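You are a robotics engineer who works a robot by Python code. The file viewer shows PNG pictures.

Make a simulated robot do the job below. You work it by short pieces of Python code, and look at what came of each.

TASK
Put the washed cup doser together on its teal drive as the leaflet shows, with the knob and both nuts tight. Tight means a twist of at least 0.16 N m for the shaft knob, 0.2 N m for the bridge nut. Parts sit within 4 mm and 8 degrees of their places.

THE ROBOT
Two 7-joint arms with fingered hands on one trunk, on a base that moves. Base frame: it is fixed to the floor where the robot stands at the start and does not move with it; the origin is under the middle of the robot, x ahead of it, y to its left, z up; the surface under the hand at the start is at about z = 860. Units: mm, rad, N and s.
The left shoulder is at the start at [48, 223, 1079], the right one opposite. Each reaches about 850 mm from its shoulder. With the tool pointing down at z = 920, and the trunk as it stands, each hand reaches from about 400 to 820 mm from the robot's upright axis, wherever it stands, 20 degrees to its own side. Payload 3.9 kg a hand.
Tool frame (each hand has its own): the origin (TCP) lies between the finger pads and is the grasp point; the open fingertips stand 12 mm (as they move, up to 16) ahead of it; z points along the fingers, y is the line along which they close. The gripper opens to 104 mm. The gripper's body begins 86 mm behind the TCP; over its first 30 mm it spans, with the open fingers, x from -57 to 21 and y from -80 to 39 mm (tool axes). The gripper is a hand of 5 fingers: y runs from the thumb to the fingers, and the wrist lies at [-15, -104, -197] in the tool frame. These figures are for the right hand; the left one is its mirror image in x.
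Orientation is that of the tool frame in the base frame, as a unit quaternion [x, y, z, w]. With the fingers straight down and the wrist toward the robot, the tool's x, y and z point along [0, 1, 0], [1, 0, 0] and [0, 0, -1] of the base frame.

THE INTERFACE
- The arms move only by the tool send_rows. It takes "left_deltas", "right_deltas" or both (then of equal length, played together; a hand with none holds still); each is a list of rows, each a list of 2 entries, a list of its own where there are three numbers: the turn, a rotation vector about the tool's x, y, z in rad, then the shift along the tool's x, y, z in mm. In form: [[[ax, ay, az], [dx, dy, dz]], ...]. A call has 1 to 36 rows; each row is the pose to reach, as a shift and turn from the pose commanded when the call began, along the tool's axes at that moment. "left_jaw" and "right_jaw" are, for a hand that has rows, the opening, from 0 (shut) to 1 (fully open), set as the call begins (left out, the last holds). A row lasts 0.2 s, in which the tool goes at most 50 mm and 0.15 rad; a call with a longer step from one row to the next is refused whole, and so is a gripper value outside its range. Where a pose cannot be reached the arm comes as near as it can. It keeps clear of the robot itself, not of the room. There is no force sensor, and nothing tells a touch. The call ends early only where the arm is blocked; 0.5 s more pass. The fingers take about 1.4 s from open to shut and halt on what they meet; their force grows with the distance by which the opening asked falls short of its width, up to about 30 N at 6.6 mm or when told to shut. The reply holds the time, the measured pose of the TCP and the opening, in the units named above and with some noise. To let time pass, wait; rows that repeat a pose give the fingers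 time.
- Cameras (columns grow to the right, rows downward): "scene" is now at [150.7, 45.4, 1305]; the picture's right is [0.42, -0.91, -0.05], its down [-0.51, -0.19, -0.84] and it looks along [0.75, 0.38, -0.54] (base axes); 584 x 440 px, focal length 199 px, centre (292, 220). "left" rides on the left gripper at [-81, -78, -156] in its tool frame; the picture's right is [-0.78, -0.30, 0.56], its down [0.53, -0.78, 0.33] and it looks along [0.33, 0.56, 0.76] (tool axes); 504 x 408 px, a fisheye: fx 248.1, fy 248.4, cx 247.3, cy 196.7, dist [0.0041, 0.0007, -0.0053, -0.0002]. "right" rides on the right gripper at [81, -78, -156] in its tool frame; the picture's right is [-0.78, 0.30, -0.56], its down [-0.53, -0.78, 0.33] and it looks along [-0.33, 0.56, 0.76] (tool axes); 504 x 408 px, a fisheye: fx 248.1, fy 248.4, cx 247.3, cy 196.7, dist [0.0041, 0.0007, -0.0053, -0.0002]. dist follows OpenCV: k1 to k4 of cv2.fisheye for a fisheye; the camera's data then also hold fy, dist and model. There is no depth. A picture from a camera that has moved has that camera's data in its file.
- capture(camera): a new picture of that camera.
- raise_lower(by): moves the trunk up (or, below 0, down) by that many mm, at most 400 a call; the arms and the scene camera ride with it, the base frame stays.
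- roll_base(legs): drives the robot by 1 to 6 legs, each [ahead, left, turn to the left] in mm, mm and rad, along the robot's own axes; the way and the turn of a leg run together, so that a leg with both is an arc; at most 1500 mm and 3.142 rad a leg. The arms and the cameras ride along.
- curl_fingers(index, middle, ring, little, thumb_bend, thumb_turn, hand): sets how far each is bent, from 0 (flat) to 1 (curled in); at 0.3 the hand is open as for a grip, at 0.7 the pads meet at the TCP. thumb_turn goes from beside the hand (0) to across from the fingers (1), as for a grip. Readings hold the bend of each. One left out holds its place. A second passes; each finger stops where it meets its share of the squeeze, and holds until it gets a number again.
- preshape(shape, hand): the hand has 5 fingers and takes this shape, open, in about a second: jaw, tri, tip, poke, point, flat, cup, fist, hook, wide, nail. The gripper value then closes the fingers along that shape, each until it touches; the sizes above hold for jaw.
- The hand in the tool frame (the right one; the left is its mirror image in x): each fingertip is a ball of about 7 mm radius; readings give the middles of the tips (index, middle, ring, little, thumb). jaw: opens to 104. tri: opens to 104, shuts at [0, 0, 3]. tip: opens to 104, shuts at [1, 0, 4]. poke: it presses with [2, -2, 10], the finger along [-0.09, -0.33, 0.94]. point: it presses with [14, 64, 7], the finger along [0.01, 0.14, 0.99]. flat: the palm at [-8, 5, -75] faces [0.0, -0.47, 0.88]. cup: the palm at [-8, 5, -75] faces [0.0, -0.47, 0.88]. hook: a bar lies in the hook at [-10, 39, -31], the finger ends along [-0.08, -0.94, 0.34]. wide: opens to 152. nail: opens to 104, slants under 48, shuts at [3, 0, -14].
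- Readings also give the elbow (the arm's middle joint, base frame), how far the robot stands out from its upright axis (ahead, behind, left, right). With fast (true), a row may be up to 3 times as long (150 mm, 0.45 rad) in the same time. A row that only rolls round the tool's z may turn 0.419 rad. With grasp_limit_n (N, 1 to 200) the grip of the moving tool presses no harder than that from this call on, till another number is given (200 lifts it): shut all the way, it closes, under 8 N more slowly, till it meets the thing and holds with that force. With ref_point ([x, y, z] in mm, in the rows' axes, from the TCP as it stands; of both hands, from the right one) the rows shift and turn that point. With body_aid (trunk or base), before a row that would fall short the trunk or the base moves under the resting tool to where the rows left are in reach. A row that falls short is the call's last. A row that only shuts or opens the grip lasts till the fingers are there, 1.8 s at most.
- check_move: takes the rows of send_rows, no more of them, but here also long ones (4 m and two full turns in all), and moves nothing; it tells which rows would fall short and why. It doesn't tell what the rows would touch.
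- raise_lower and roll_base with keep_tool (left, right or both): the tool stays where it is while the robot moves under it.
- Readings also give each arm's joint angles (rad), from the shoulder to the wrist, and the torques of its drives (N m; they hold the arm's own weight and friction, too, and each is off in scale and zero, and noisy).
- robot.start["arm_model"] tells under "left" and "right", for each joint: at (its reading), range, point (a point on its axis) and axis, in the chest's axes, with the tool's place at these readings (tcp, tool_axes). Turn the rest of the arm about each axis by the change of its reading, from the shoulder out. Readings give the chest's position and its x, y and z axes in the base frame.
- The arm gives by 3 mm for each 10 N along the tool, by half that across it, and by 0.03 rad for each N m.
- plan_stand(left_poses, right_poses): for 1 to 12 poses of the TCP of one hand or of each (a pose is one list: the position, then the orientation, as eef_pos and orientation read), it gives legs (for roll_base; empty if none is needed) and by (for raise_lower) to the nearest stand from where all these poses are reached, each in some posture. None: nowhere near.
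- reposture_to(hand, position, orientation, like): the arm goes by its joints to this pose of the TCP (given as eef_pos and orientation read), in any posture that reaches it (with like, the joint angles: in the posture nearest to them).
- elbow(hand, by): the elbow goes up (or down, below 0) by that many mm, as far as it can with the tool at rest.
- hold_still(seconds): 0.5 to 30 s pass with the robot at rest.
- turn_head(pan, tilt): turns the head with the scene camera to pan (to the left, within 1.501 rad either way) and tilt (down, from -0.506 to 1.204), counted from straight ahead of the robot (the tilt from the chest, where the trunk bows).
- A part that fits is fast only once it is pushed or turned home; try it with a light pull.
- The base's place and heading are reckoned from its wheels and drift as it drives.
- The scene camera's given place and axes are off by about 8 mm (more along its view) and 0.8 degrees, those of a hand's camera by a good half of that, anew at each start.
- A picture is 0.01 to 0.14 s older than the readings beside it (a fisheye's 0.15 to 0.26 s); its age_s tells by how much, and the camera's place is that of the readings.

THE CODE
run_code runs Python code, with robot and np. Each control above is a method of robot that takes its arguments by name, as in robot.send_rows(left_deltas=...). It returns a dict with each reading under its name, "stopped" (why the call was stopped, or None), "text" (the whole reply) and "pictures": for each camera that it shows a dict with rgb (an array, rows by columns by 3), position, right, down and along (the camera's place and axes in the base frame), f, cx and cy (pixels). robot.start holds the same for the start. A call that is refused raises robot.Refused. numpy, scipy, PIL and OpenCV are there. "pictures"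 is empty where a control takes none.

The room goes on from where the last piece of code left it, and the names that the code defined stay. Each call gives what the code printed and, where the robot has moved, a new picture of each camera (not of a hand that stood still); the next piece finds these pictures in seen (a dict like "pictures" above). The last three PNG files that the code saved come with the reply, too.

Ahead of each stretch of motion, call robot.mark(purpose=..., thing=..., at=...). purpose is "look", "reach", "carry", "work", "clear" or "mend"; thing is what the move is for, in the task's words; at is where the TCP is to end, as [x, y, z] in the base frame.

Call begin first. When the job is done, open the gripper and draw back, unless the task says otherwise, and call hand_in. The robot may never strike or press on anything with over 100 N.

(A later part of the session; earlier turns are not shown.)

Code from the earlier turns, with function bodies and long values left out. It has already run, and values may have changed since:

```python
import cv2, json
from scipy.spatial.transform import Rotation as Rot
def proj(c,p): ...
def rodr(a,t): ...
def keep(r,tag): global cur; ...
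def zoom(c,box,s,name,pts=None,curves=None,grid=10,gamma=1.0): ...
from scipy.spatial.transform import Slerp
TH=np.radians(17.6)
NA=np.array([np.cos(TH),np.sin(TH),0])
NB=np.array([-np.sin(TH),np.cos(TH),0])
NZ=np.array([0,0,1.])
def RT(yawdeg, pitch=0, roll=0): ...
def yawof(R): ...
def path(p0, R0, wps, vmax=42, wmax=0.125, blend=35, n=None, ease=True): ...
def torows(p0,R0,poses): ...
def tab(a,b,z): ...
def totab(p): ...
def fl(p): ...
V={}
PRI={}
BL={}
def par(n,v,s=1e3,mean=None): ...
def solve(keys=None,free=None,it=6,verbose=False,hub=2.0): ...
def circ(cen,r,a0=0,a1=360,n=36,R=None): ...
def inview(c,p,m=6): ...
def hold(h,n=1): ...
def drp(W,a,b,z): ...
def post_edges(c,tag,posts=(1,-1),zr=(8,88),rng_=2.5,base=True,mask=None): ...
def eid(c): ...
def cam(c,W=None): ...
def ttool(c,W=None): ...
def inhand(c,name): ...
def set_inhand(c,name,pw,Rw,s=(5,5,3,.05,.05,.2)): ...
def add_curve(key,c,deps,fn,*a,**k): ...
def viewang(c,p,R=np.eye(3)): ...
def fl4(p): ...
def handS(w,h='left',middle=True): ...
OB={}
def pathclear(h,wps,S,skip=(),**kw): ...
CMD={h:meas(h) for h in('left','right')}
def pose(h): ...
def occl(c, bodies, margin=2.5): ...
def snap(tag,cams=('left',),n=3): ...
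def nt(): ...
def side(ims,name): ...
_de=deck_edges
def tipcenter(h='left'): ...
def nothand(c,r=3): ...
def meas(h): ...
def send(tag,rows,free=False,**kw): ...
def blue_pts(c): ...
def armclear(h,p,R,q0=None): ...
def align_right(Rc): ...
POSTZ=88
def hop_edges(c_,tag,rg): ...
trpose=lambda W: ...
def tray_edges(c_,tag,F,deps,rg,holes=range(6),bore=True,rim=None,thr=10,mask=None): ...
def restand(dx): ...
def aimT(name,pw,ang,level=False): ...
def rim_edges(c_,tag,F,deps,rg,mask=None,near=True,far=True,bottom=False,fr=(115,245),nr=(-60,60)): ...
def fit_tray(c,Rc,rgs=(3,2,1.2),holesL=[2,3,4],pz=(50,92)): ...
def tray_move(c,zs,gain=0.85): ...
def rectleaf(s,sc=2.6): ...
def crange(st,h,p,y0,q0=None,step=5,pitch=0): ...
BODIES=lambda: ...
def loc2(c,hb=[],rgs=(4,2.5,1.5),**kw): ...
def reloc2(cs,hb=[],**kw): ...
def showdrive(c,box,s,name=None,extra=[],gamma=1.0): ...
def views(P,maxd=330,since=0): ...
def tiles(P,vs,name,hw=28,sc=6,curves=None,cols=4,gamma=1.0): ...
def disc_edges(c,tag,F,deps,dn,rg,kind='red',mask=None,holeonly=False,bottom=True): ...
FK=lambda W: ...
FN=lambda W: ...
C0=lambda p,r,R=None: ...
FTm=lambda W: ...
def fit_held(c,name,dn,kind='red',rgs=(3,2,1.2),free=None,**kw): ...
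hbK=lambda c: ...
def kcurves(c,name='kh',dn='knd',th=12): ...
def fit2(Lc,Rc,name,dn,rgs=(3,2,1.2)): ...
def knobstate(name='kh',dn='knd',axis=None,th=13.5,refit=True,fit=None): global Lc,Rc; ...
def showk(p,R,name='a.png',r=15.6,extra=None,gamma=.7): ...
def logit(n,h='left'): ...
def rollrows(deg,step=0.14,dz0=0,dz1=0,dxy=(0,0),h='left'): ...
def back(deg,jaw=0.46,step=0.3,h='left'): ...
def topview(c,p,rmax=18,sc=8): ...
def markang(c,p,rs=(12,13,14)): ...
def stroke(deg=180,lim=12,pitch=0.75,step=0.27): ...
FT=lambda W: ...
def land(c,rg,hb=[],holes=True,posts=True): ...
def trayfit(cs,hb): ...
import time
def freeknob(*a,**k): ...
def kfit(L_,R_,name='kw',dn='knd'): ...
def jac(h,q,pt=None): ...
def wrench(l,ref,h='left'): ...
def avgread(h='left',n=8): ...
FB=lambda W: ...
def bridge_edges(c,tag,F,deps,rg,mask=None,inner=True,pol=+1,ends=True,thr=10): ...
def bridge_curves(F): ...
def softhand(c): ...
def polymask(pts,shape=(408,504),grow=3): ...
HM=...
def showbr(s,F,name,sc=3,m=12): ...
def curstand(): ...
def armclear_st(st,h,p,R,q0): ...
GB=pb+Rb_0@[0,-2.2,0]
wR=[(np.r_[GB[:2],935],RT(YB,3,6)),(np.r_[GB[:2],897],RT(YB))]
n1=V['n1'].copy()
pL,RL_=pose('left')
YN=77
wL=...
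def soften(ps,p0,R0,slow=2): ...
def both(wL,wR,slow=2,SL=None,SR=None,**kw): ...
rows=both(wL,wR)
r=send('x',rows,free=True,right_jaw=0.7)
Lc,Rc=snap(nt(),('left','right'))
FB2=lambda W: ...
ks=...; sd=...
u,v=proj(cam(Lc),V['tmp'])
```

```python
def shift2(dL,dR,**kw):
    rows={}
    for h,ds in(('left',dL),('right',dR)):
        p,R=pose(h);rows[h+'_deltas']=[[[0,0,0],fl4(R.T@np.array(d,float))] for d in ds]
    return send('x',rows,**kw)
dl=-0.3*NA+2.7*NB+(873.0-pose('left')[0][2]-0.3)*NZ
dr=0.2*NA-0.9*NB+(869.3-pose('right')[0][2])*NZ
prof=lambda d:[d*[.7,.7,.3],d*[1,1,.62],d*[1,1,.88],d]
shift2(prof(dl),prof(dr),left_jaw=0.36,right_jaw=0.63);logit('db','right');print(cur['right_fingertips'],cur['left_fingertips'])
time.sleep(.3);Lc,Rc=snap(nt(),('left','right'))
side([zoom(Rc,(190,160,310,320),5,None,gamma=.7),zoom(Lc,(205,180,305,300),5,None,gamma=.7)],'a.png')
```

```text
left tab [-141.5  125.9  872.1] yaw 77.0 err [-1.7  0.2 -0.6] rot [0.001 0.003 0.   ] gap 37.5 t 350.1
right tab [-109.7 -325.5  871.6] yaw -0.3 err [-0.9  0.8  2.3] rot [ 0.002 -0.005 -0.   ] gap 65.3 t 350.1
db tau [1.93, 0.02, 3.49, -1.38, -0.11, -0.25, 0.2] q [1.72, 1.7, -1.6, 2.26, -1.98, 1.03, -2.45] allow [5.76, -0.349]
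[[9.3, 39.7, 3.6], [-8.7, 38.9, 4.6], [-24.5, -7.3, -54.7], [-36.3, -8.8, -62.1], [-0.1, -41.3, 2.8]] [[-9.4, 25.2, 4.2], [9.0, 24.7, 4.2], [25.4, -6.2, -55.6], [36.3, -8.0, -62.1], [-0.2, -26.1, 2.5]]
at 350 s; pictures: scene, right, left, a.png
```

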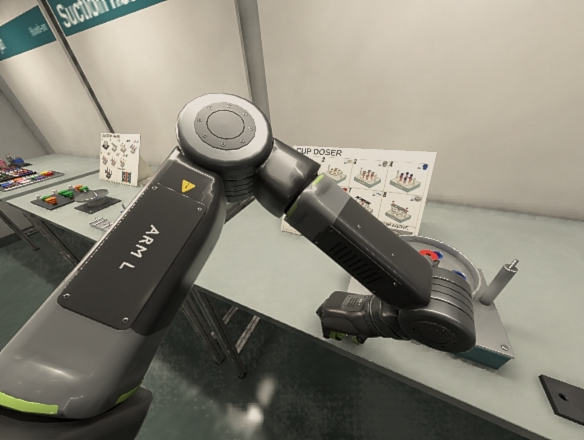

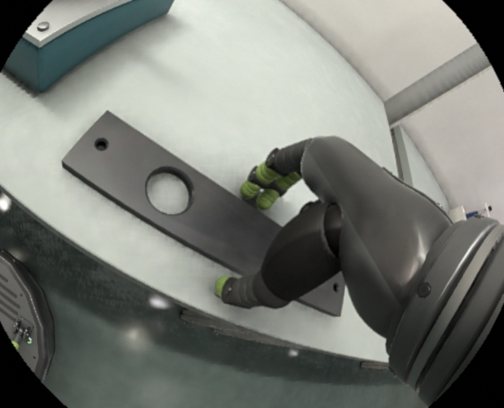

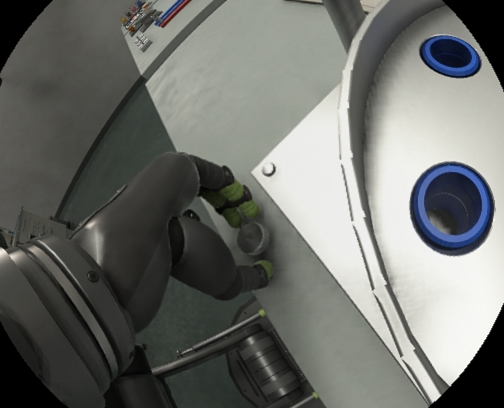

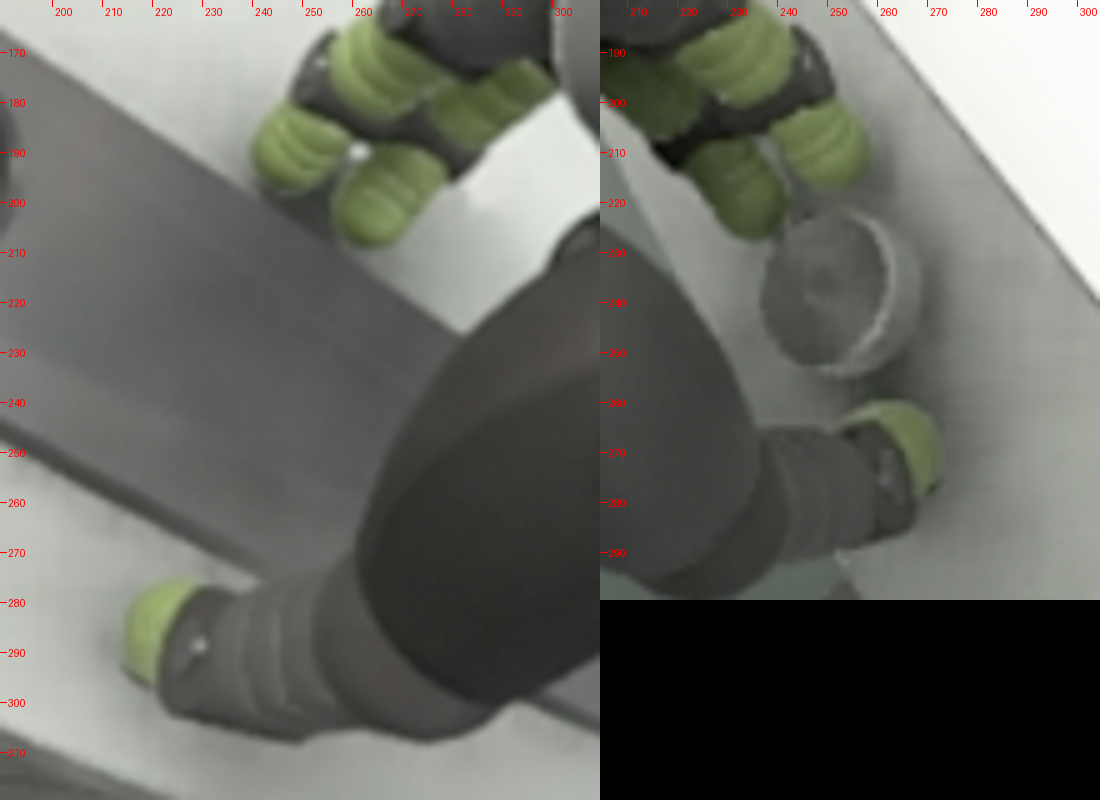

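```python
r=send('x',{**hold('left'),**hold('right')},left_jaw=0.0,right_jaw=0.0,grasp_limit_n=17);logit('gb','right');print(cur['right_fingertips'],cur['left_fingertips'],tipcenter())
time.sleep(.3);Lc,Rc=snap(nt(),('left','right'));NG,BG=Lc,Rc
for rg in(4,2.5,1.3):
    E=bridge_edges(Rc,'Bh',FB2,['br2'],rg,mask=HM['right']);ks=[k for k in BL if k[0]=='Bh'];sd=solve(keys=ks,free=['br2'],it=3)
print(totab(V['br2'][:3]),np.degrees(V['br2'][3]-TH),totab(ttool(Rc)[0]),yawof(ttool(Rc)[1]))
side([zoom(Rc,(190,160,310,320),5,None,gamma=.7),zoom(Lc,(205,180,305,300),5,None,gamma=.7)],'a.png');showbr(Rc,FB2,'b.png',3);
```

```text
left tab [-141.5  125.9  872.1] yaw 77.0 err [-1.7  0.1 -0.6] rot [0.001 0.004 0.   ] gap 17.1 t 352.0
right tab [-108.8 -325.2  872. ] yaw -0.4 err [0.  1.2 2.7] rot [-0.002 -0.003 -0.002] gap 44.9 t 352.0
gb tau [1.55, 0.02, 2.74, -1.17, -0.12, 0.05, 0.16] q [1.72, 1.7, -1.6, 2.26, -1.98, 1.03, -2.45] allow [5.76, -0.349]
[[8.6, 29.8, 4.5], [-9.1, 30.1, 3.9], [-25.1, -7.3, -61.1], [-35.7, -8.7, -67.0], [-0.2, -31.8, 3.0]] [[-8.9, 16.2, 3.1], [10.7, 13.4, 4.4], [24.8, -7.0, -62.3], [34.8, -7.6, -66.9], [0.8, -18.4, 2.9]] (array([-1.26 , -0.318]), np.float64(18.19918481096224))
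[-109.975 -322.597  867.969] -0.5266185629116096 [-108.831 -325.187  872.014] -0.4176768736185029
at 352 s; pictures: scene, right, left, a.png, b.png
```

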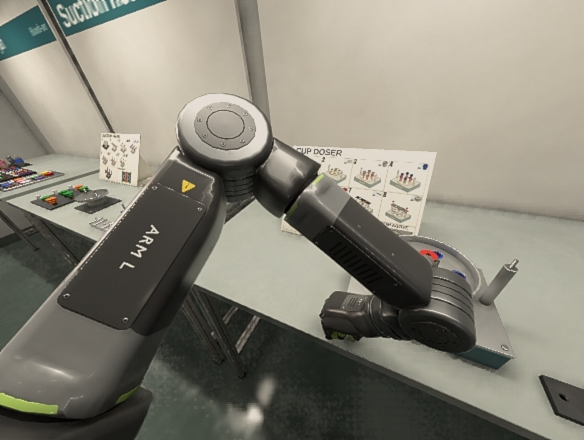

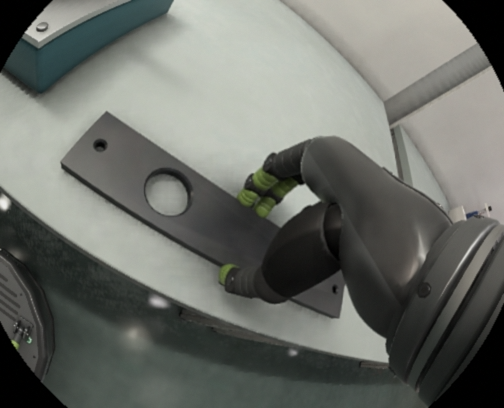

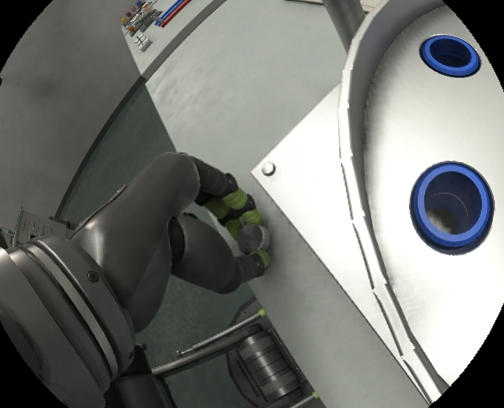

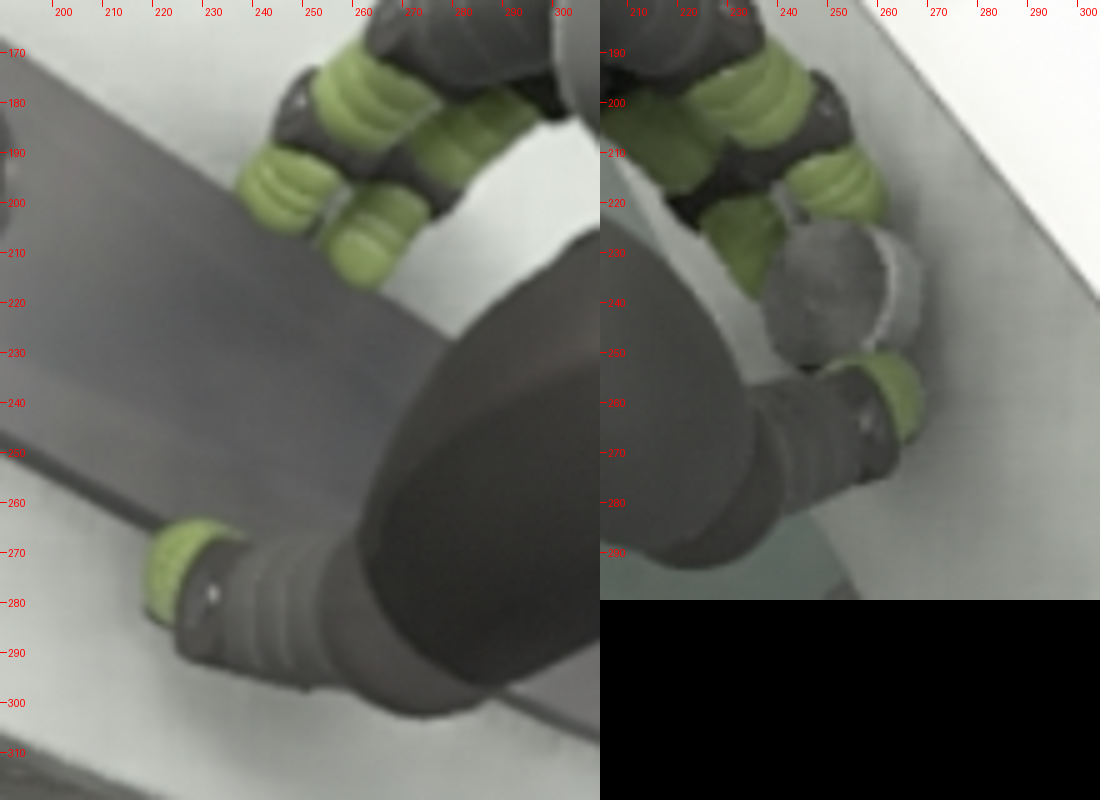

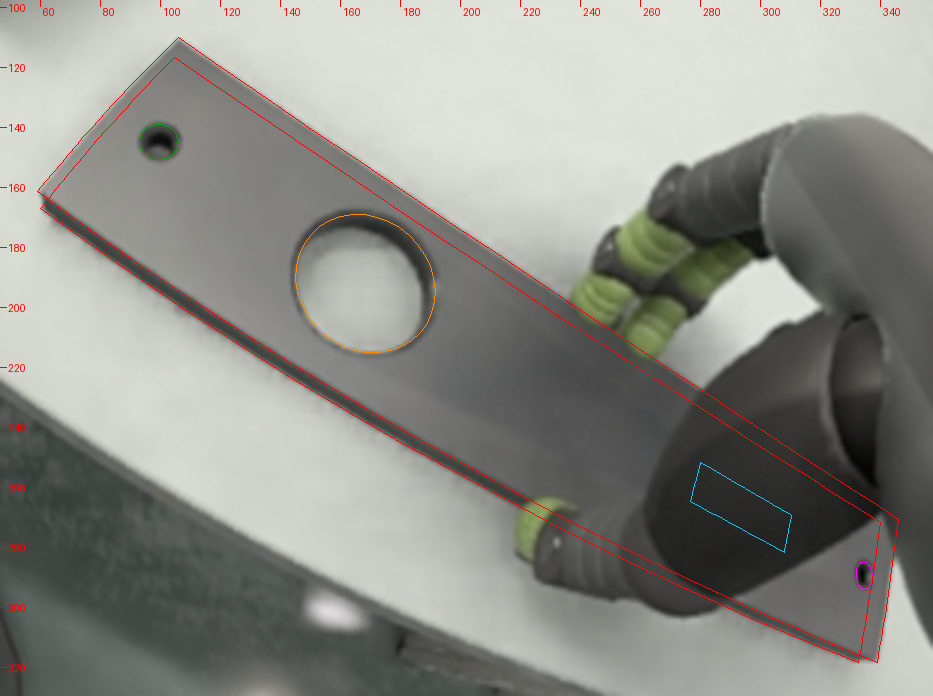

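```python
pbg,Rbg=FB2(V);set_inhand(BG,'bh',pbg,Rbg,s=(4,4,3,.1,.1,.1))
robot.mark(purpose='carry',thing='bridge (right hand), bridge nut (left hand)',at=fl(drp(V,0,-2,110)))
up=[NZ*z for z in(5,13,21,27)]
shift2(up,up,free=True);logit('lb','right');print(cur['right_fingertips'],cur['left_fingertips'])
time.sleep(.4);Lc,Rc=snap(nt(),('left','right'))
HM['right']=polymask([[(216,268),(226,262),(243,266),(260,262),(266,240),(292,212),(270,220),(252,216),(235,200),(240,186),(268,150),(312,135),(345,135),(450,215),(504,215),(504,408),(395,408),(385,340),(360,320),(342,266),(312,288),(285,303),(246,299),(222,292),(216,282)]],grow=2)
def fitbridge(c,name='bh',rgs=(6,4,2.5,1.3),others=[],**kw):
    F=inhand(c,name);PRI[name]=(V[name].copy(),np.array([4,4,3,.1,.1,.1]))
    for rg in rgs:
        c['EB']=bridge_edges(c,'Bh',F,[name],rg,mask=HM['right'],**kw)
        for o,mk in others:o['EB']=bridge_edges(o,'Bh2',F,[name],rg,mask=mk,**kw)
        ks=[k for k in BL if k[0] in(('Bh','Bh2') if others else('Bh',))];sd=solve(keys=ks,free=[name],it=3)
    f=np.concatenate([BL[k][1](V) for k in ks]);print(name,V[name].round(3),'sd',sd[name].round(3),'n',len(f),'rms %.2f'%np.sqrt(np.mean(f**2)))
    return F
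print(V['bh']);F=fitbridge(Rc);showbr(Rc,F,'b.png',3)
zoom(Lc,(205,180,305,300),7,'a.png',gamma=.7);
```

```text
left tab [-139.2  124.9  900.2] yaw 76.9 err [ 0.6 -0.9  0.5] rot [ 0.001  0.004 -0.001] gap 17.0 t 353.4
right tab [-109.9 -324.6  896.5] yaw -0.3 err [-1.   1.8  0.2] rot [-0.002  0.001 -0.001] gap 43.6 t 353.4
lb tau [4.82, -0.33, 6.31, -2.02, -0.51, -0.75, 0.25] q [1.75, 1.7, -1.53, 2.26, -1.91, 1.11, -2.48] allow [5.76, -0.175]
[[8.6, 29.8, 4.5], [-7.7, 30.5, 4.5], [-24.9, -4.7, -64.8], [-37.3, -5.7, -69.8], [-0.2, -31.8, 3.0]] [[-8.9, 16.2, 3.1], [10.7, 13.4, 4.4], [24.8, -4.7, -64.4], [37.3, -5.6, -69.9], [0.8, -18.4, 2.9]]
[ 2.592 -1.173  4.036  0.     0.    -1.573]
bh [ 2.601 -1.166  4.619  0.002 -0.003 -1.57 ] sd [0.132 0.11  0.195 0.007 0.002 0.001] n 97 rms 0.76
at 353 s; pictures: scene, right, left, b.png, a.png
```

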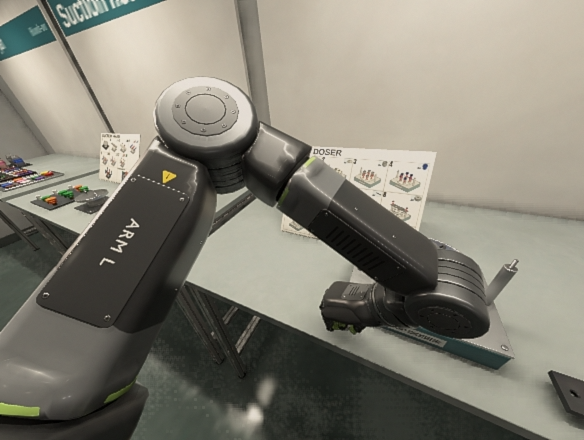

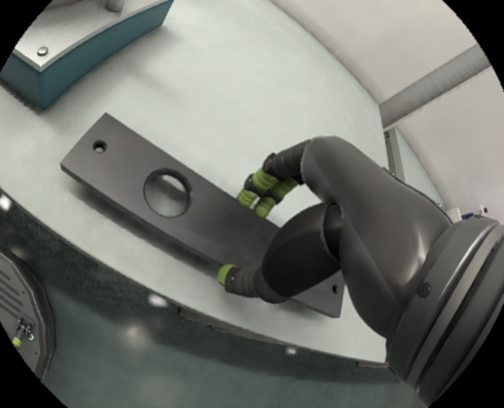

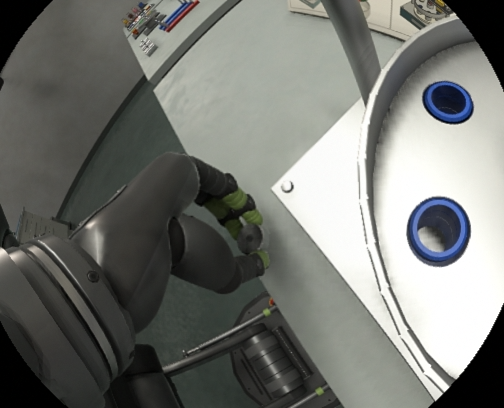

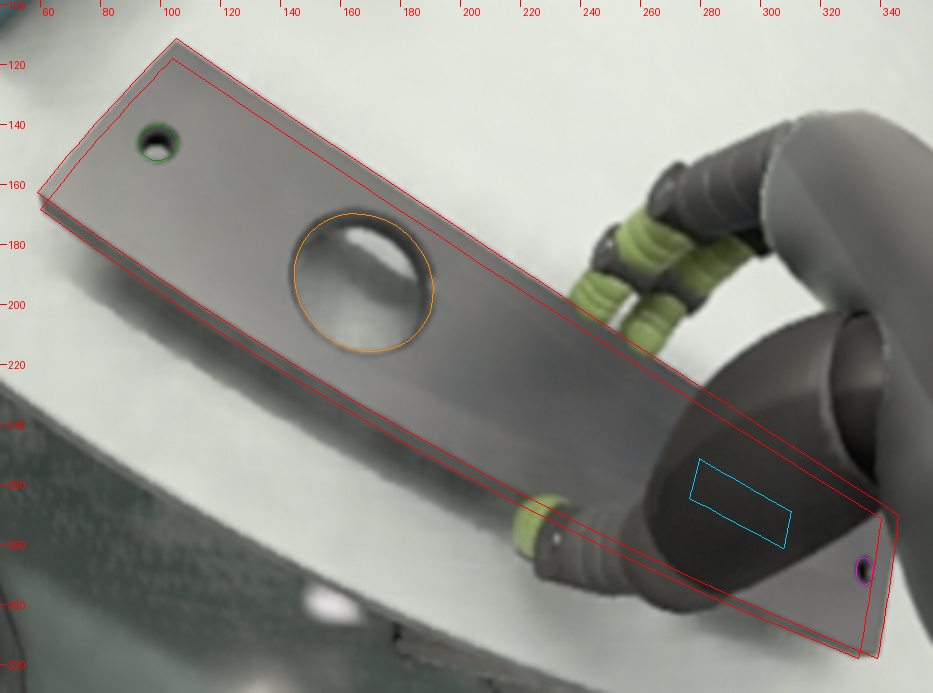

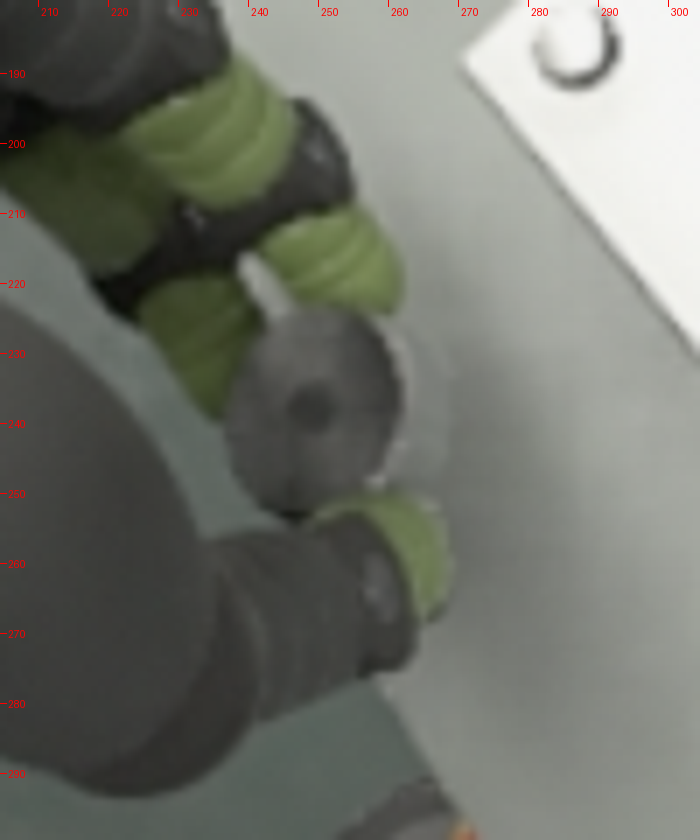

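```python
def campose(c,p,R):
    # the camera of picture c if the tool were at (p,R)
    cc=dict(cam(c));p0,R0=ttool(c);M=R@R0.T;cc['position']=p+M@(cc['position']-p0)
    for k in('right','down','along'):cc[k]=M@cc[k]
    return cc
OB.pop('bridge');OB.pop('nut1')
ZST=116.0
ph,Rh=aimT('bh',drp(V,0,0,ZST+8+14),V['dr'][3],level=True);print(totab(ph),yawof(Rh))
SB=np.vstack([handS(31,'right'),[[x,y,9,7] for x in np.linspace(-128,132,22) for y in(-21,0,19)]])
pr,Rr=pose('right');pl_,Rl=pose('left')
wR=[(pr+[0,0,90],Rr),(tab(-105,-220,1060),Rh),(tab(-40,-40,1085),Rh),(ph+[0,0,18],Rh),(ph,Rh)]
LW=(tab(-170,185,1055),RT(15))
wL=[(pl_+[0,0,75],RT(72)),(tab(-160,160,1035),RT(45)),LW]
pathclear('right',wR,SB);pathclear('left',wL,handS(18))
rows=both(wL,wR,SL=handS(18),SR=SB,vmax=42)
cL=campose(Lc,*LW);print([proj(cL,drp(V,0,b,116)).round() for b in(117.7,-117.7)],totab(cL['position']))
cR=campose(Rc,ph,Rh);print([proj(cR,drp(V,0,b,116)).round() for b in(117.7,-117.7)],len(rows['left_deltas']))
print([armclear('right',*w_)[0] for w_ in wR])
```

```text
[   1.113   -2.452 1055.957] -0.15034430915474223
clear 49 49 61 75 70 66 65 56 44 42 39 31 21 9postRs
clear 19 23 48 70 86 102 116 125 131 136 141 144
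apart [188, 189, 182, 166, 146, 115, 81, 47, 23, 14, 26, 57, 79, 80, 81, 81] every row is in reach
[array([296.,  83.]), array([464.,  20.])] [-226.972   83.766 1217.028]
[array([ 98., 162.]), array([318., 291.])] 16
[(np.float64(296.2271658179142), 'postRs'), (np.float64(282.98174273771616), 'postRs'), (np.float64(221.65494775668276), 'postRs'), (np.float64(190.05134731904676), 'postRs'), (np.float64(179.25556208299912), 'postRs')]
at 353 s; pictures: scene
```

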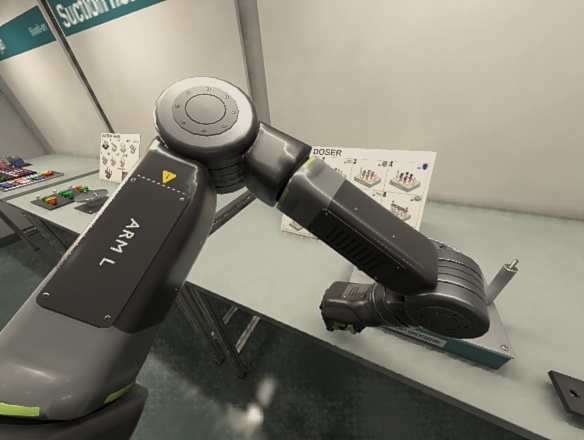

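```python
def both(wL,wR,slow=2,SL=None,SR=None,vL=42,vR=42,delayL=0,delayR=0):
    PS={'left':soften(path(*pose('left'),wL,vmax=vL),*pose('left'),slow),'right':soften(path(*pose('right'),wR,vmax=vR),*pose('right'),slow)}
    PS['left']=[pose('left')]*delayL+PS['left'];PS['right']=[pose('right')]*delayR+PS['right']
    n=max(len(v) for v in PS.values())
    for h in PS:PS[h]+=[PS[h][-1]]*(n-len(PS[h]))
    SL=handS(28) if SL is None else SL;SR=handS(40,'right') if SR is None else SR;ds=[]
    for (p,R),(q,Q) in zip(PS['left'],PS['right']):
        X=SL[:,:3]@R.T+p;Y=SR[:,:3]@Q.T+q;ds.append(round((np.linalg.norm(X[:,None]-Y[None],axis=2)-SL[:,3][:,None]-SR[:,3][None]).min()))
    rows={h+'_deltas':torows(*pose(h),PS[h]) for h in PS};ck=robot.check_move(**rows)['text'];print('apart',ds,ck[:200].split('\n')[0])
    assert 'every row is in reach' in ck,ck
    return rows
LW=(tab(-150,175,1060),RT(-12))
wL=[(pl_+[0,0,80],RT(66)),(tab(-160,175,1040),RT(30)),LW]
pathclear('left',wL,handS(18))
rows=both(wL,wR,slow=1,SL=handS(18),SR=SB,vR=36)
cL=campose(Lc,*LW);print([proj(cL,drp(V,0,b,116)).round() for b in(117.7,-117.7)],totab(cL['position']),len(rows['left_deltas']))
print([armclear('left',*w_) for w_ in wL])
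```

```text
clear 19 23 49 69 82 95 108 120 127 130 129 128 128 128 127
apart [189, 195, 200, 183, 160, 139, 120, 99, 79, 64, 58, 60, 73, 82, 76, 71, 69] every row is in reach
[array([239., 122.]), array([360.,  11.])] [-246.722  110.665 1222.028] 17
[((np.float64(179.7394024000036), 'rim11'), array([-221.,  317., 1288.]), array([ 2.44,  0.15, -1.91,  1.97,  1.94, -1.75,  2.72]), np.float64(0.001)), ((np.float64(281.10145294852356), 'rim10'), array([-276.,  433., 1296.]), array([ 2.57,  0.52, -1.77,  2.26,  1.76, -1.67,  2.12]), np.float64(0.0)), ((np.float64(302.33801813994876), 'postLs'), array([-301.,  510., 1245.]), array([ 2.5 ,  0.81, -1.67,  2.3 ,  1.67, -1.37,  1.3 ]), np.float64(0.0))]
at 353 s; pictures: scene
```

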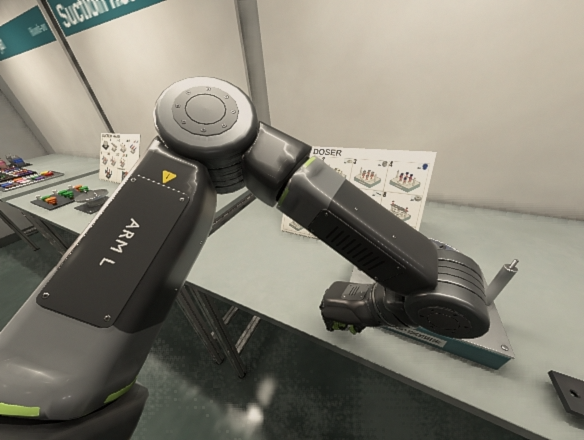

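```python
LW=(tab(-115,180,1065),RT(-12,11))
wL=[(pl_+[0,0,80],RT(66)),(tab(-160,178,1040),RT(30,4)),LW]
pathclear('left',wL,handS(18))
rows=both(wL,wR,slow=1,SL=handS(18),SR=SB,vR=36)
cL=campose(Lc,*LW);uv=[proj(cL,drp(V,0,b,116)).round() for b in(117.7,-117.7)];print(uv,totab(cL['position']))
assert uv[1][1]>25
r=send('x',rows,free=True);logit('cb','right')
time.sleep(.5);Lc,Rc=snap(nt(),('left','right'));print(cur['right_fingertips'],cur['left_fingertips'])
F=fitbridge(Rc,rgs=(3,2,1.3),pol=0)
studs=[C0(drp(V,0,b*117.7,z),r_) for b in(1,-1) for z,r_ in((116,3),(97,8.8))]
zoom(Rc,(0,60,400,360),3,'a.png',curves=[proj(cam(Rc),x) for x in bridge_curves(F)+studs],grid=20,gamma=.8)
zoom(Lc,(180,0,450,270),4,'b.png',curves=[proj(cam(Lc),x) for x in bridge_curves(F)+studs],grid=20,gamma=.8);
```

```text
clear 19 23 49 69 83 96 110 122 129 125 119 115 110 107 106
apart [189, 195, 199, 181, 157, 136, 118, 99, 81, 70, 65, 67, 70, 66, 72, 69, 67] every row is in reach
[array([270., 149.]), array([392.,  39.])] [-240.503  121.782 1208.551]
Traceback (most recent call last):
  File "code156", line 8, in <module>
    r=send('x',rows,free=True);logit('cb','right')
  File "code82", line 10, in send
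    p=p+R@(np.array(d)+ref-dR@ref);R=R@dR;pm,Rm=meas(h);e=pm-p;er=Rot.from_matrix(Rm@R.T).as_rotvec()
                                                ~~~~^^^
  File "code82", line 5, in meas
    def meas(h): return totrue(*_meas(h))
                                ~~~~~^^^
  File "code49", line 3, in meas
    p,R=campose(h);p2=np.array(cur[h+'_eef_pos']);R2_=Rot.from_quat(cur[h+'_orientation']).as_matrix()
        ~~~~~~~^^^
TypeError: campose() missing 2 required positional arguments: 'p' and 'R'
at 358 s; pictures: scene, right, left
```

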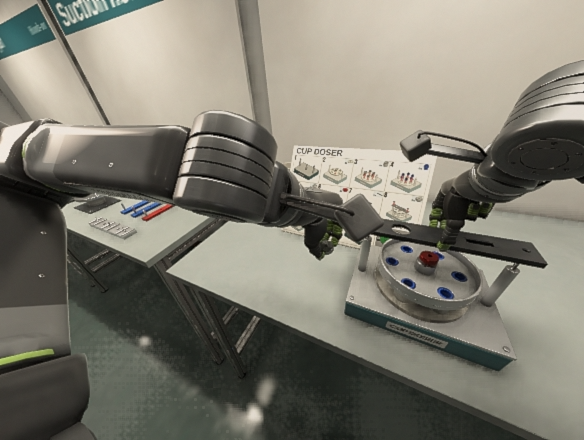

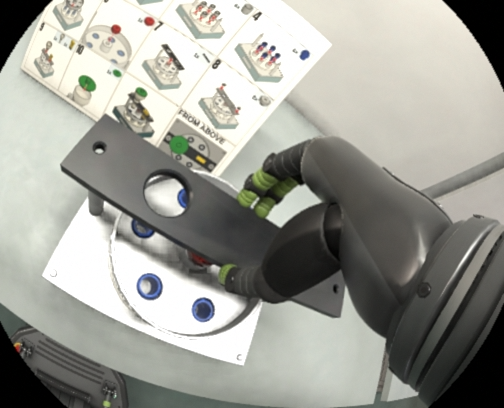

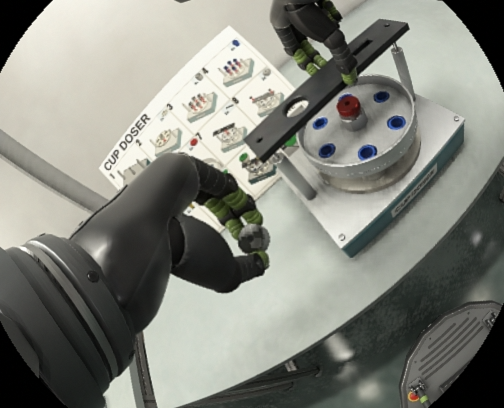

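```python
import linecache,re,ast
camat=campose
defs={}
for k in sorted([k for k in linecache.cache if re.match(r'code\d+$',k)],key=lambda s:int(s[4:])):
    src=''.join(linecache.cache[k][2])
    try:tree=ast.parse(src)
    except Exception:continue
    for n in tree.body:
        if isinstance(n,ast.FunctionDef):defs.setdefault(n.name,[]).append((k,ast.get_source_segment(src,n)))
print([(k,s) for k,s in defs['campose']])
print({n:[k for k,_ in v] for n,v in defs.items() if len(v)>1 and int(v[-1][0][4:])>105})
print(sorted(defs))
```

```text
[('code154', "def campose(c,p,R):\n    # the camera of picture c if the tool were at (p,R)\n    cc=dict(cam(c));p0,R0=ttool(c);M=R@R0.T;cc['position']=p+M@(cc['position']-p0)\n    for k in('right','down','along'):cc[k]=M@cc[k]\n    return cc")]
{'showdrive': ['code111', 'code113'], 'land': ['code112', 'code132'], 'freeknob': ['code128', 'code134'], 'stroke': ['code131', 'code131'], 'both': ['code148', 'code155']}
['P_', 'RT', 'Rdown', 'add_curve', 'add_pt', 'add_tip', 'aim', 'aimT', 'align_right', 'all_edges', 'approach', 'armclear', 'armclear_st', 'avgread', 'b_l', 'b_s', 'back', 'bcup_edges', 'bcurves', 'blue_pts', 'bore_init', 'both', 'bridge_curves', 'bridge_edges', 'brief', 'cam', 'camcorr', 'campose', 'cdeps', 'chain', 'chest', 'circ', 'clear', 'closer', 'corr_rows', 'crange', 'crop', 'cupcurves', 'curstand', 'cyl', 'deck_edges', 'disc_edges', 'drf', 'drive_curves', 'drp', 'eid', 'elbow_of', 'find_edges', 'fit2', 'fit_blue', 'fit_cup_inhand', 'fit_held', 'fit_plate', 'fit_tray', 'fitbridge', 'fk', 'fkf', 'fkw', 'fl', 'fl4', 'freeknob', 'gcup_edges', 'go', 'gray', 'grip', 'handS', 'held', 'hk', 'hold', 'hole', 'holecurves', 'hop_edges', 'hover', 'hover_blue', 'hubhex', 'huebox', 'ik', 'ik_all', 'ikf', 'ikw', 'inhand', 'insert',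 'inview', 'jac', 'kcurves', 'keep', 'keepseen', 'kfit', 'knobstate', 'land', 'leave_then', 'loc2', 'locate', 'logit', 'margin', 'markang', 'meas', 'minclear', 'mount', 'movecam', 'notdark', 'nothand', 'nt', 'obdist', 'occl', 'off_of', 'on_toolx', 'onz', 'par', 'path', 'pathclear', 'pick_blue', 'pick_gray', 'plan', 'plate_edges', 'polymask', 'pose', 'post_edges', 'proj', 'quat', 'ray', 'rays', 'rectleaf', 'refit_held', 'release', 'reloc2', 'relocalize', 'relrep', 'report', 'res', 'restand', 'rim_edges', 'rim_here', 'rimcurves', 'rodr', 'roll_to', 'rollrows', 'route', 'seat', 'seat_blue', 'seg', 'send', 'set_drive_obs', 'set_from_tips', 'set_inhand', 'shaft_edges', 'shift', 'shift2', 'shot', 'show', 'showbr', 'showcup', 'showdrive', 'showheld', 'showk', 'side', 'sil', 'snap', 'soften', 'softhand', 'sols', 'solve', 'standik', 'stroke', 'swing', 'tab', 'tiles', 'tipcenter', 'tipcurves', 'toolof', 'topview', 'torows', 'totab', 'totrue', 'tr', 'tray_edges', 'tray_move', 'trayfit', 'tri', 'ttool', 'u2', 'uniq', 'upd_mount', 'vcam', 'viewang', 'views', 'vline', 'wrench', 'xform', 'yawof', 'yawrange', 'yawset', 'zoom']
at 358 s; pictures: none, as the robot has not moved
```

```python
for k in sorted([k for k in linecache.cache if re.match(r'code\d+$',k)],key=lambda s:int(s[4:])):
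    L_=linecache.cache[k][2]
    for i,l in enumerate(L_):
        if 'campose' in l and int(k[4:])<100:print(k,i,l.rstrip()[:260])
print([k for k in cur if 'cam' in k.lower()],list(cur.keys()))
```

```text
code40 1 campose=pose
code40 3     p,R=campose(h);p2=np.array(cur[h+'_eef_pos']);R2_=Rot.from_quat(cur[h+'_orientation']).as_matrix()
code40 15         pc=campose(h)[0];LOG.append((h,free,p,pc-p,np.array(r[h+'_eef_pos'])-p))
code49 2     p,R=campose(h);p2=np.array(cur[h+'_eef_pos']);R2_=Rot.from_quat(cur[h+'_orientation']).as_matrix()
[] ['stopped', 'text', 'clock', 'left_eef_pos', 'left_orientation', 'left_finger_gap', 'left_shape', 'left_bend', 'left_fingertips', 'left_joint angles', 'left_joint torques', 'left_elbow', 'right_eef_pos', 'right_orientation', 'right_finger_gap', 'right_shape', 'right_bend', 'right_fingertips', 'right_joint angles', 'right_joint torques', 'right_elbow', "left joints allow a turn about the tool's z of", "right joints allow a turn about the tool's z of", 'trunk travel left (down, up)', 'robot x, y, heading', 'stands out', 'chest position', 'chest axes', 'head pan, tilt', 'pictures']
at 358 s; pictures: none, as the robot has not moved
```

```python
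print([(k,s) for k,s in defs['pose']])
old=[s for k,s in defs['pose'] if int(k[4:])<40][-1]
ns={};exec(old.replace('def pose(','def campose('),globals())
for h in('left','right'):
    p,R=CMD[h];w,d=rows[h+'_deltas'][-1];p=p+R@np.array(d);R=R@Rot.from_rotvec(w).as_matrix();pm,Rm=meas(h);e=pm-p;er=Rot.from_matrix(Rm@R.T).as_rotvec()
    print(h,totab(p).round(1),e.round(1),er.round(3))
    assert np.linalg.norm(e)<5
    CMD[h]=(p+.25*e,Rot.from_rotvec(.25*er).as_matrix()@R)
Lc,Rc=snap(nt(),('left','right'));print(cur['right_fingertips'],cur['left_fingertips'])
F=fitbridge(Rc,rgs=(3,2,1.3),pol=0)
studs=[C0(drp(V,0,b*117.7,z),r_) for b in(1,-1) for z,r_ in((116,3),(97,8.8))]
zoom(Rc,(30,90,360,380),3,'a.png',curves=[proj(cam(Rc),x) for x in bridge_curves(F)+studs],grid=20,gamma=.8)
zoom(Lc,(230,0,480,270),4,'b.png',curves=[proj(cam(Lc),x) for x in bridge_curves(F)+studs],grid=20,gamma=.8);
```

```text
[('code13', "def pose(h):\n    return np.array(cur[h+'_eef_pos']),Rot.from_quat(cur[h+'_orientation']).as_matrix()"), ('code23', "def pose(h):\n    c=robot.capture(camera=h)['pictures'][h];c=dict(c);c['cam']=h;return toolof(c)"), ('code40', 'def pose(h): return CMD[h]')]
left [-115.  180. 1065.] [-0.3  1.2 -0.3] [-0.002  0.     0.002]
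right [   1.1   -2.5 1056. ] [-1.5  0.9  0.1] [-0.004 -0.001 -0.003]
[[8.9, 29.4, 3.2], [-7.7, 30.5, 4.5], [-24.9, -4.7, -64.8], [-37.3, -5.7, -69.8], [-0.2, -31.8, 3.0]] [[-8.8, 15.2, 3.9], [9.6, 13.3, 4.4], [24.8, -4.7, -64.4], [37.3, -5.6, -69.9], [0.8, -18.4, 2.9]]
bh [ 2.718 -1.063  4.897 -0.007 -0.012 -1.568] sd [0.133 0.104 0.194 0.007 0.002 0.001] n 111 rms 0.71
at 358 s; pictures: a.png, b.png
```

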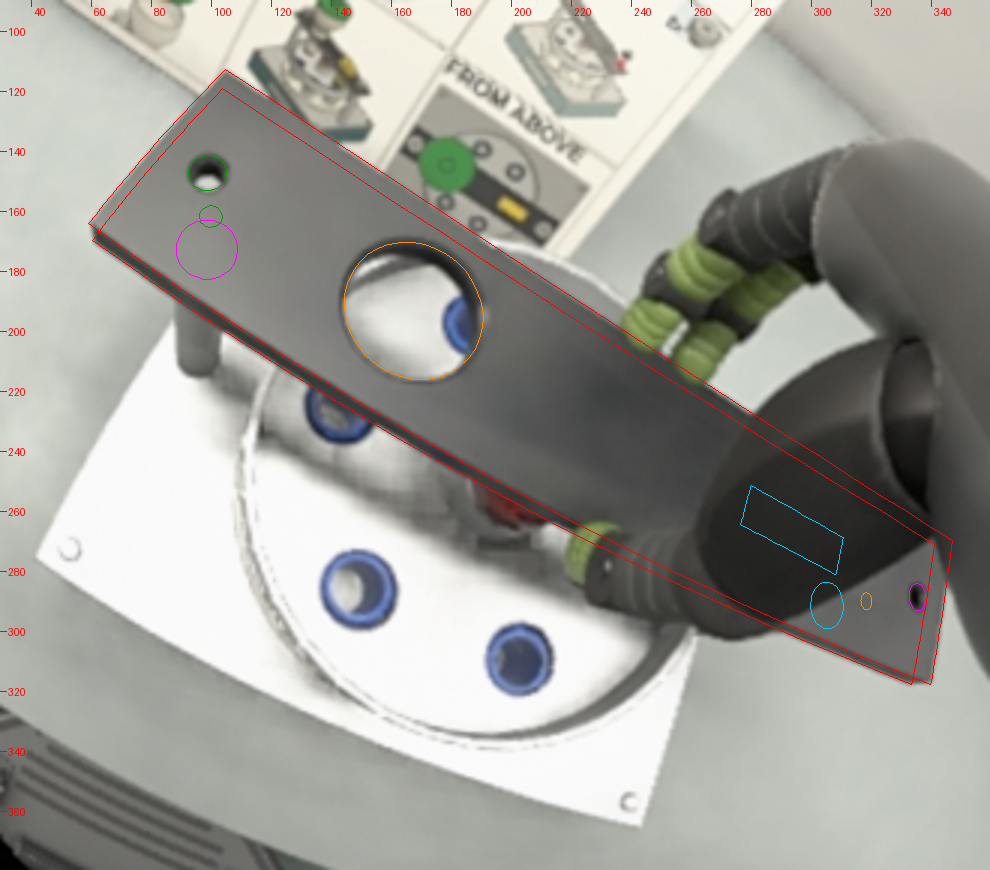

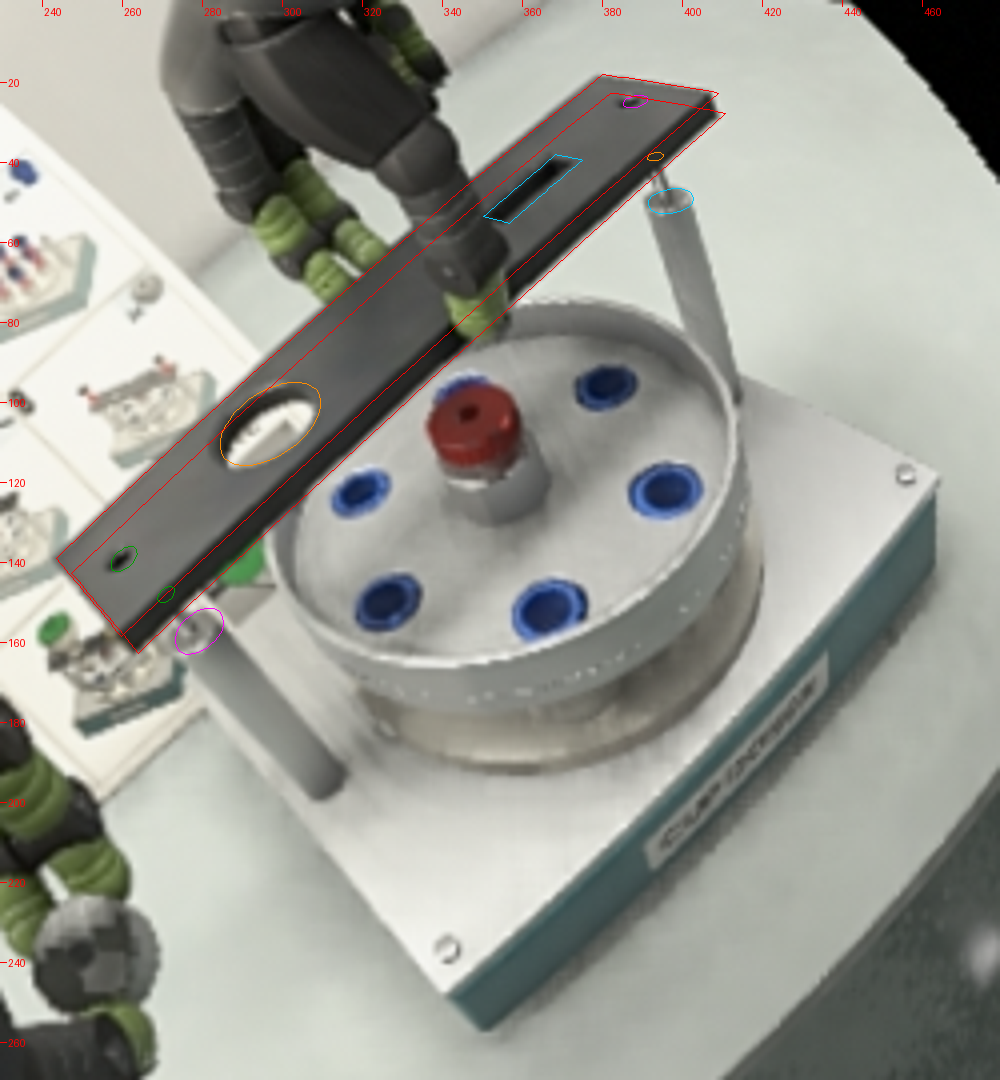

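```python
def shapemask(c,polys=(),spheres=None,grow=2):
    m=np.zeros(c['rgb'].shape[:2],np.uint8);cc=cam(c)
    for P in polys:cv2.fillPoly(m,[proj(cc,P).round().astype(np.int32)],1)
    if spheres is not None:
        for x in spheres:
            d=x[:3]-cc['position'];D=np.linalg.norm(d)
            if D>x[3]*1.2 and d@cc['along']>0:u,v=proj(cc,x[:3]);cv2.circle(m,(int(round(u)),int(round(v))),int(cc['f']*np.arcsin(x[3]/D)*1.08+1),1,-1)
    m=cv2.dilate(m,np.ones((2*grow+1,2*grow+1),np.uint8))==0
    return lambda uv:m[np.clip(np.nan_to_num(uv[:,1]).round().astype(int),0,m.shape[0]-1),np.clip(np.nan_to_num(uv[:,0]).round().astype(int),0,m.shape[1]-1)]
def AND(*ms):
    ms=[m for m in ms if m is not None]
    return lambda uv:np.logical_and.reduce([m(uv) for m in ms])
def worldS(c,S):
    p,R=ttool(c);return np.c_[S[:,:3]@R.T+p,S[:,3]]
def land(c,rg,hb=[],holes=True,posts=True,xm=None):
    tag='N'+c['tag']+c['cam'];xm=xm(c) if xm else None
    for k in[k for k in BL if k[0]==tag]:BL.pop(k)
    E=[np.zeros((0,2))];cc=cam(c);hub=[(drp(V,0,0,87),17.5,37)];ps=[(drp(V,0,b*117.7,98),9,98) for b in(1,-1)]
    mk=AND(occl(c,BODIES()+hub+hb),xm)
    if posts:
        for b in(1,-1):
            if inview(c,drp(V,0,b*117.7,50),5):
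                if np.linalg.norm((cc['position']-drp(V,0,b*117.7,0))[:2])>35:
                    front=np.linalg.norm((cc['position']-drp(V,0,b*117.7,0))[:2])<np.linalg.norm((cc['position']-drp(V,0,0,0))[:2])-30
                    E.append(post_edges(c,tag,(b,),rng_=rg,mask=AND(occl(c,hb) if hb else nothand(c),xm) if front else mk,zr=(8,POSTZ)))
    if rg<3:E.append(_de(c,tag,rg,AND(occl(c,BODIES()+hub+hb+ps),xm)))
    if holes:
        m0=occl(c,hub+hb+[p for p in ps if np.linalg.norm((p[0]-cc['position'])[:2])<np.linalg.norm((drp(V,0,0,0)-cc['position'])[:2])],1)
        rim=np.zeros(c['rgb'].shape[:2],np.uint8);cv2.fillPoly(rim,[proj(cc,circ(drp(V,0,0,67),83,n=72)[0]).round().astype(np.int32)],1)
        mk2=AND(m0,xm,lambda uv:rim[np.clip(uv[:,1].round().astype(int),0,rim.shape[0]-1),np.clip(uv[:,0].round().astype(int),0,rim.shape[1]-1)]>0)
        E.append(tray_edges(c,tag,FT,['tra'],rg,bore=False,mask=mk2))
    c['E']=np.vstack(E);return [k for k in BL if k[0]==tag]
TT=np.array([NA,NB,NZ])
def bridgestate(Lc,Rc,rgs=(3,2,1.3)):
    F=inhand(Rc,'bh');PRI['bh']=(V['bh'].copy(),np.array([2,2,1.5,.03,.03,.03]))
    for rg in rgs:
        bc=bridge_curves(F);sp=worldS(Rc,handS(31,'right'))
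        xm=lambda c:AND(shapemask(c,[bc[0],bc[5]],sp if c is Lc else None),HM[c['cam']])
        ks=land(Lc,rg,xm=xm)+land(Rc,rg,xm=xm)
        Rc['EB']=bridge_edges(Rc,'Bh',F,['bh'],rg,mask=HM['right'],pol=0)
        Lc['EB']=bridge_edges(Lc,'Bh2',F,['bh',eid(Rc)],rg,mask=AND(shapemask(Lc,[],sp),HM['left']),pol=+1)
        kb=[k for k in BL if k[0] in('Bh','Bh2')];sd=solve(keys=ks+kb,free=['bh',eid(Lc),eid(Rc)],it=3)
    for t in sorted({k[0] for k in ks+kb}):
        f=np.concatenate([BL[k][1](V) for k in ks+kb if k[0]==t]);print(t,len(f),'%.2f'%np.sqrt(np.mean(f**2)),end='; ')
    print('\nbh',V['bh'].round(3),'eL',V[eid(Lc)].round(3),'eR',V[eid(Rc)].round(3))
    p,R=F(V);o=[TT@(p+R@[0,s*117.8,-8]-drp(V,0,s*117.7,0)) for s in(1,-1)]
    print('left hole',o[0].round(2),'right hole',o[1].round(2),'roll %.3f'%(R[2,0]),'true-cmd',(TT@(ttool(Rc)[0]-pose('right')[0])).round(1))
    return F,o
F,o=bridgestate(Lc,Rc)
def show2(F):
    zoom(Rc,(30,90,360,380),3,'a.png',pts=np.vstack([Rc['E'],Rc['EB']]),curves=[proj(cam(Rc),x) for x in bridge_curves(F)+studs],grid=20,gamma=.8)
    zoom(Lc,(230,0,480,270),4,'b.png',pts=np.vstack([Lc['E']]),curves=[proj(cam(Lc),x) for x in bridge_curves(F)+studs],grid=20,gamma=.8)
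show2(F)
```

```text
Bh 111 0.71; Bh2 143 0.62; Np112left 188 0.43; Np112right 102 0.40; 
bh [ 2.723 -1.049  4.962 -0.014 -0.013 -1.568] eL [-0.    -0.001  0.     0.879 -0.728 -0.681] eR [-0.002 -0.001  0.002  0.879  0.563  0.108]
left hole [ -0.45   1.26 128.06] right hole [ -0.37   1.08 131.42] roll 0.016 true-cmd [-0.4  0.9  0.1]
at 358 s; pictures: a.png, b.png
```

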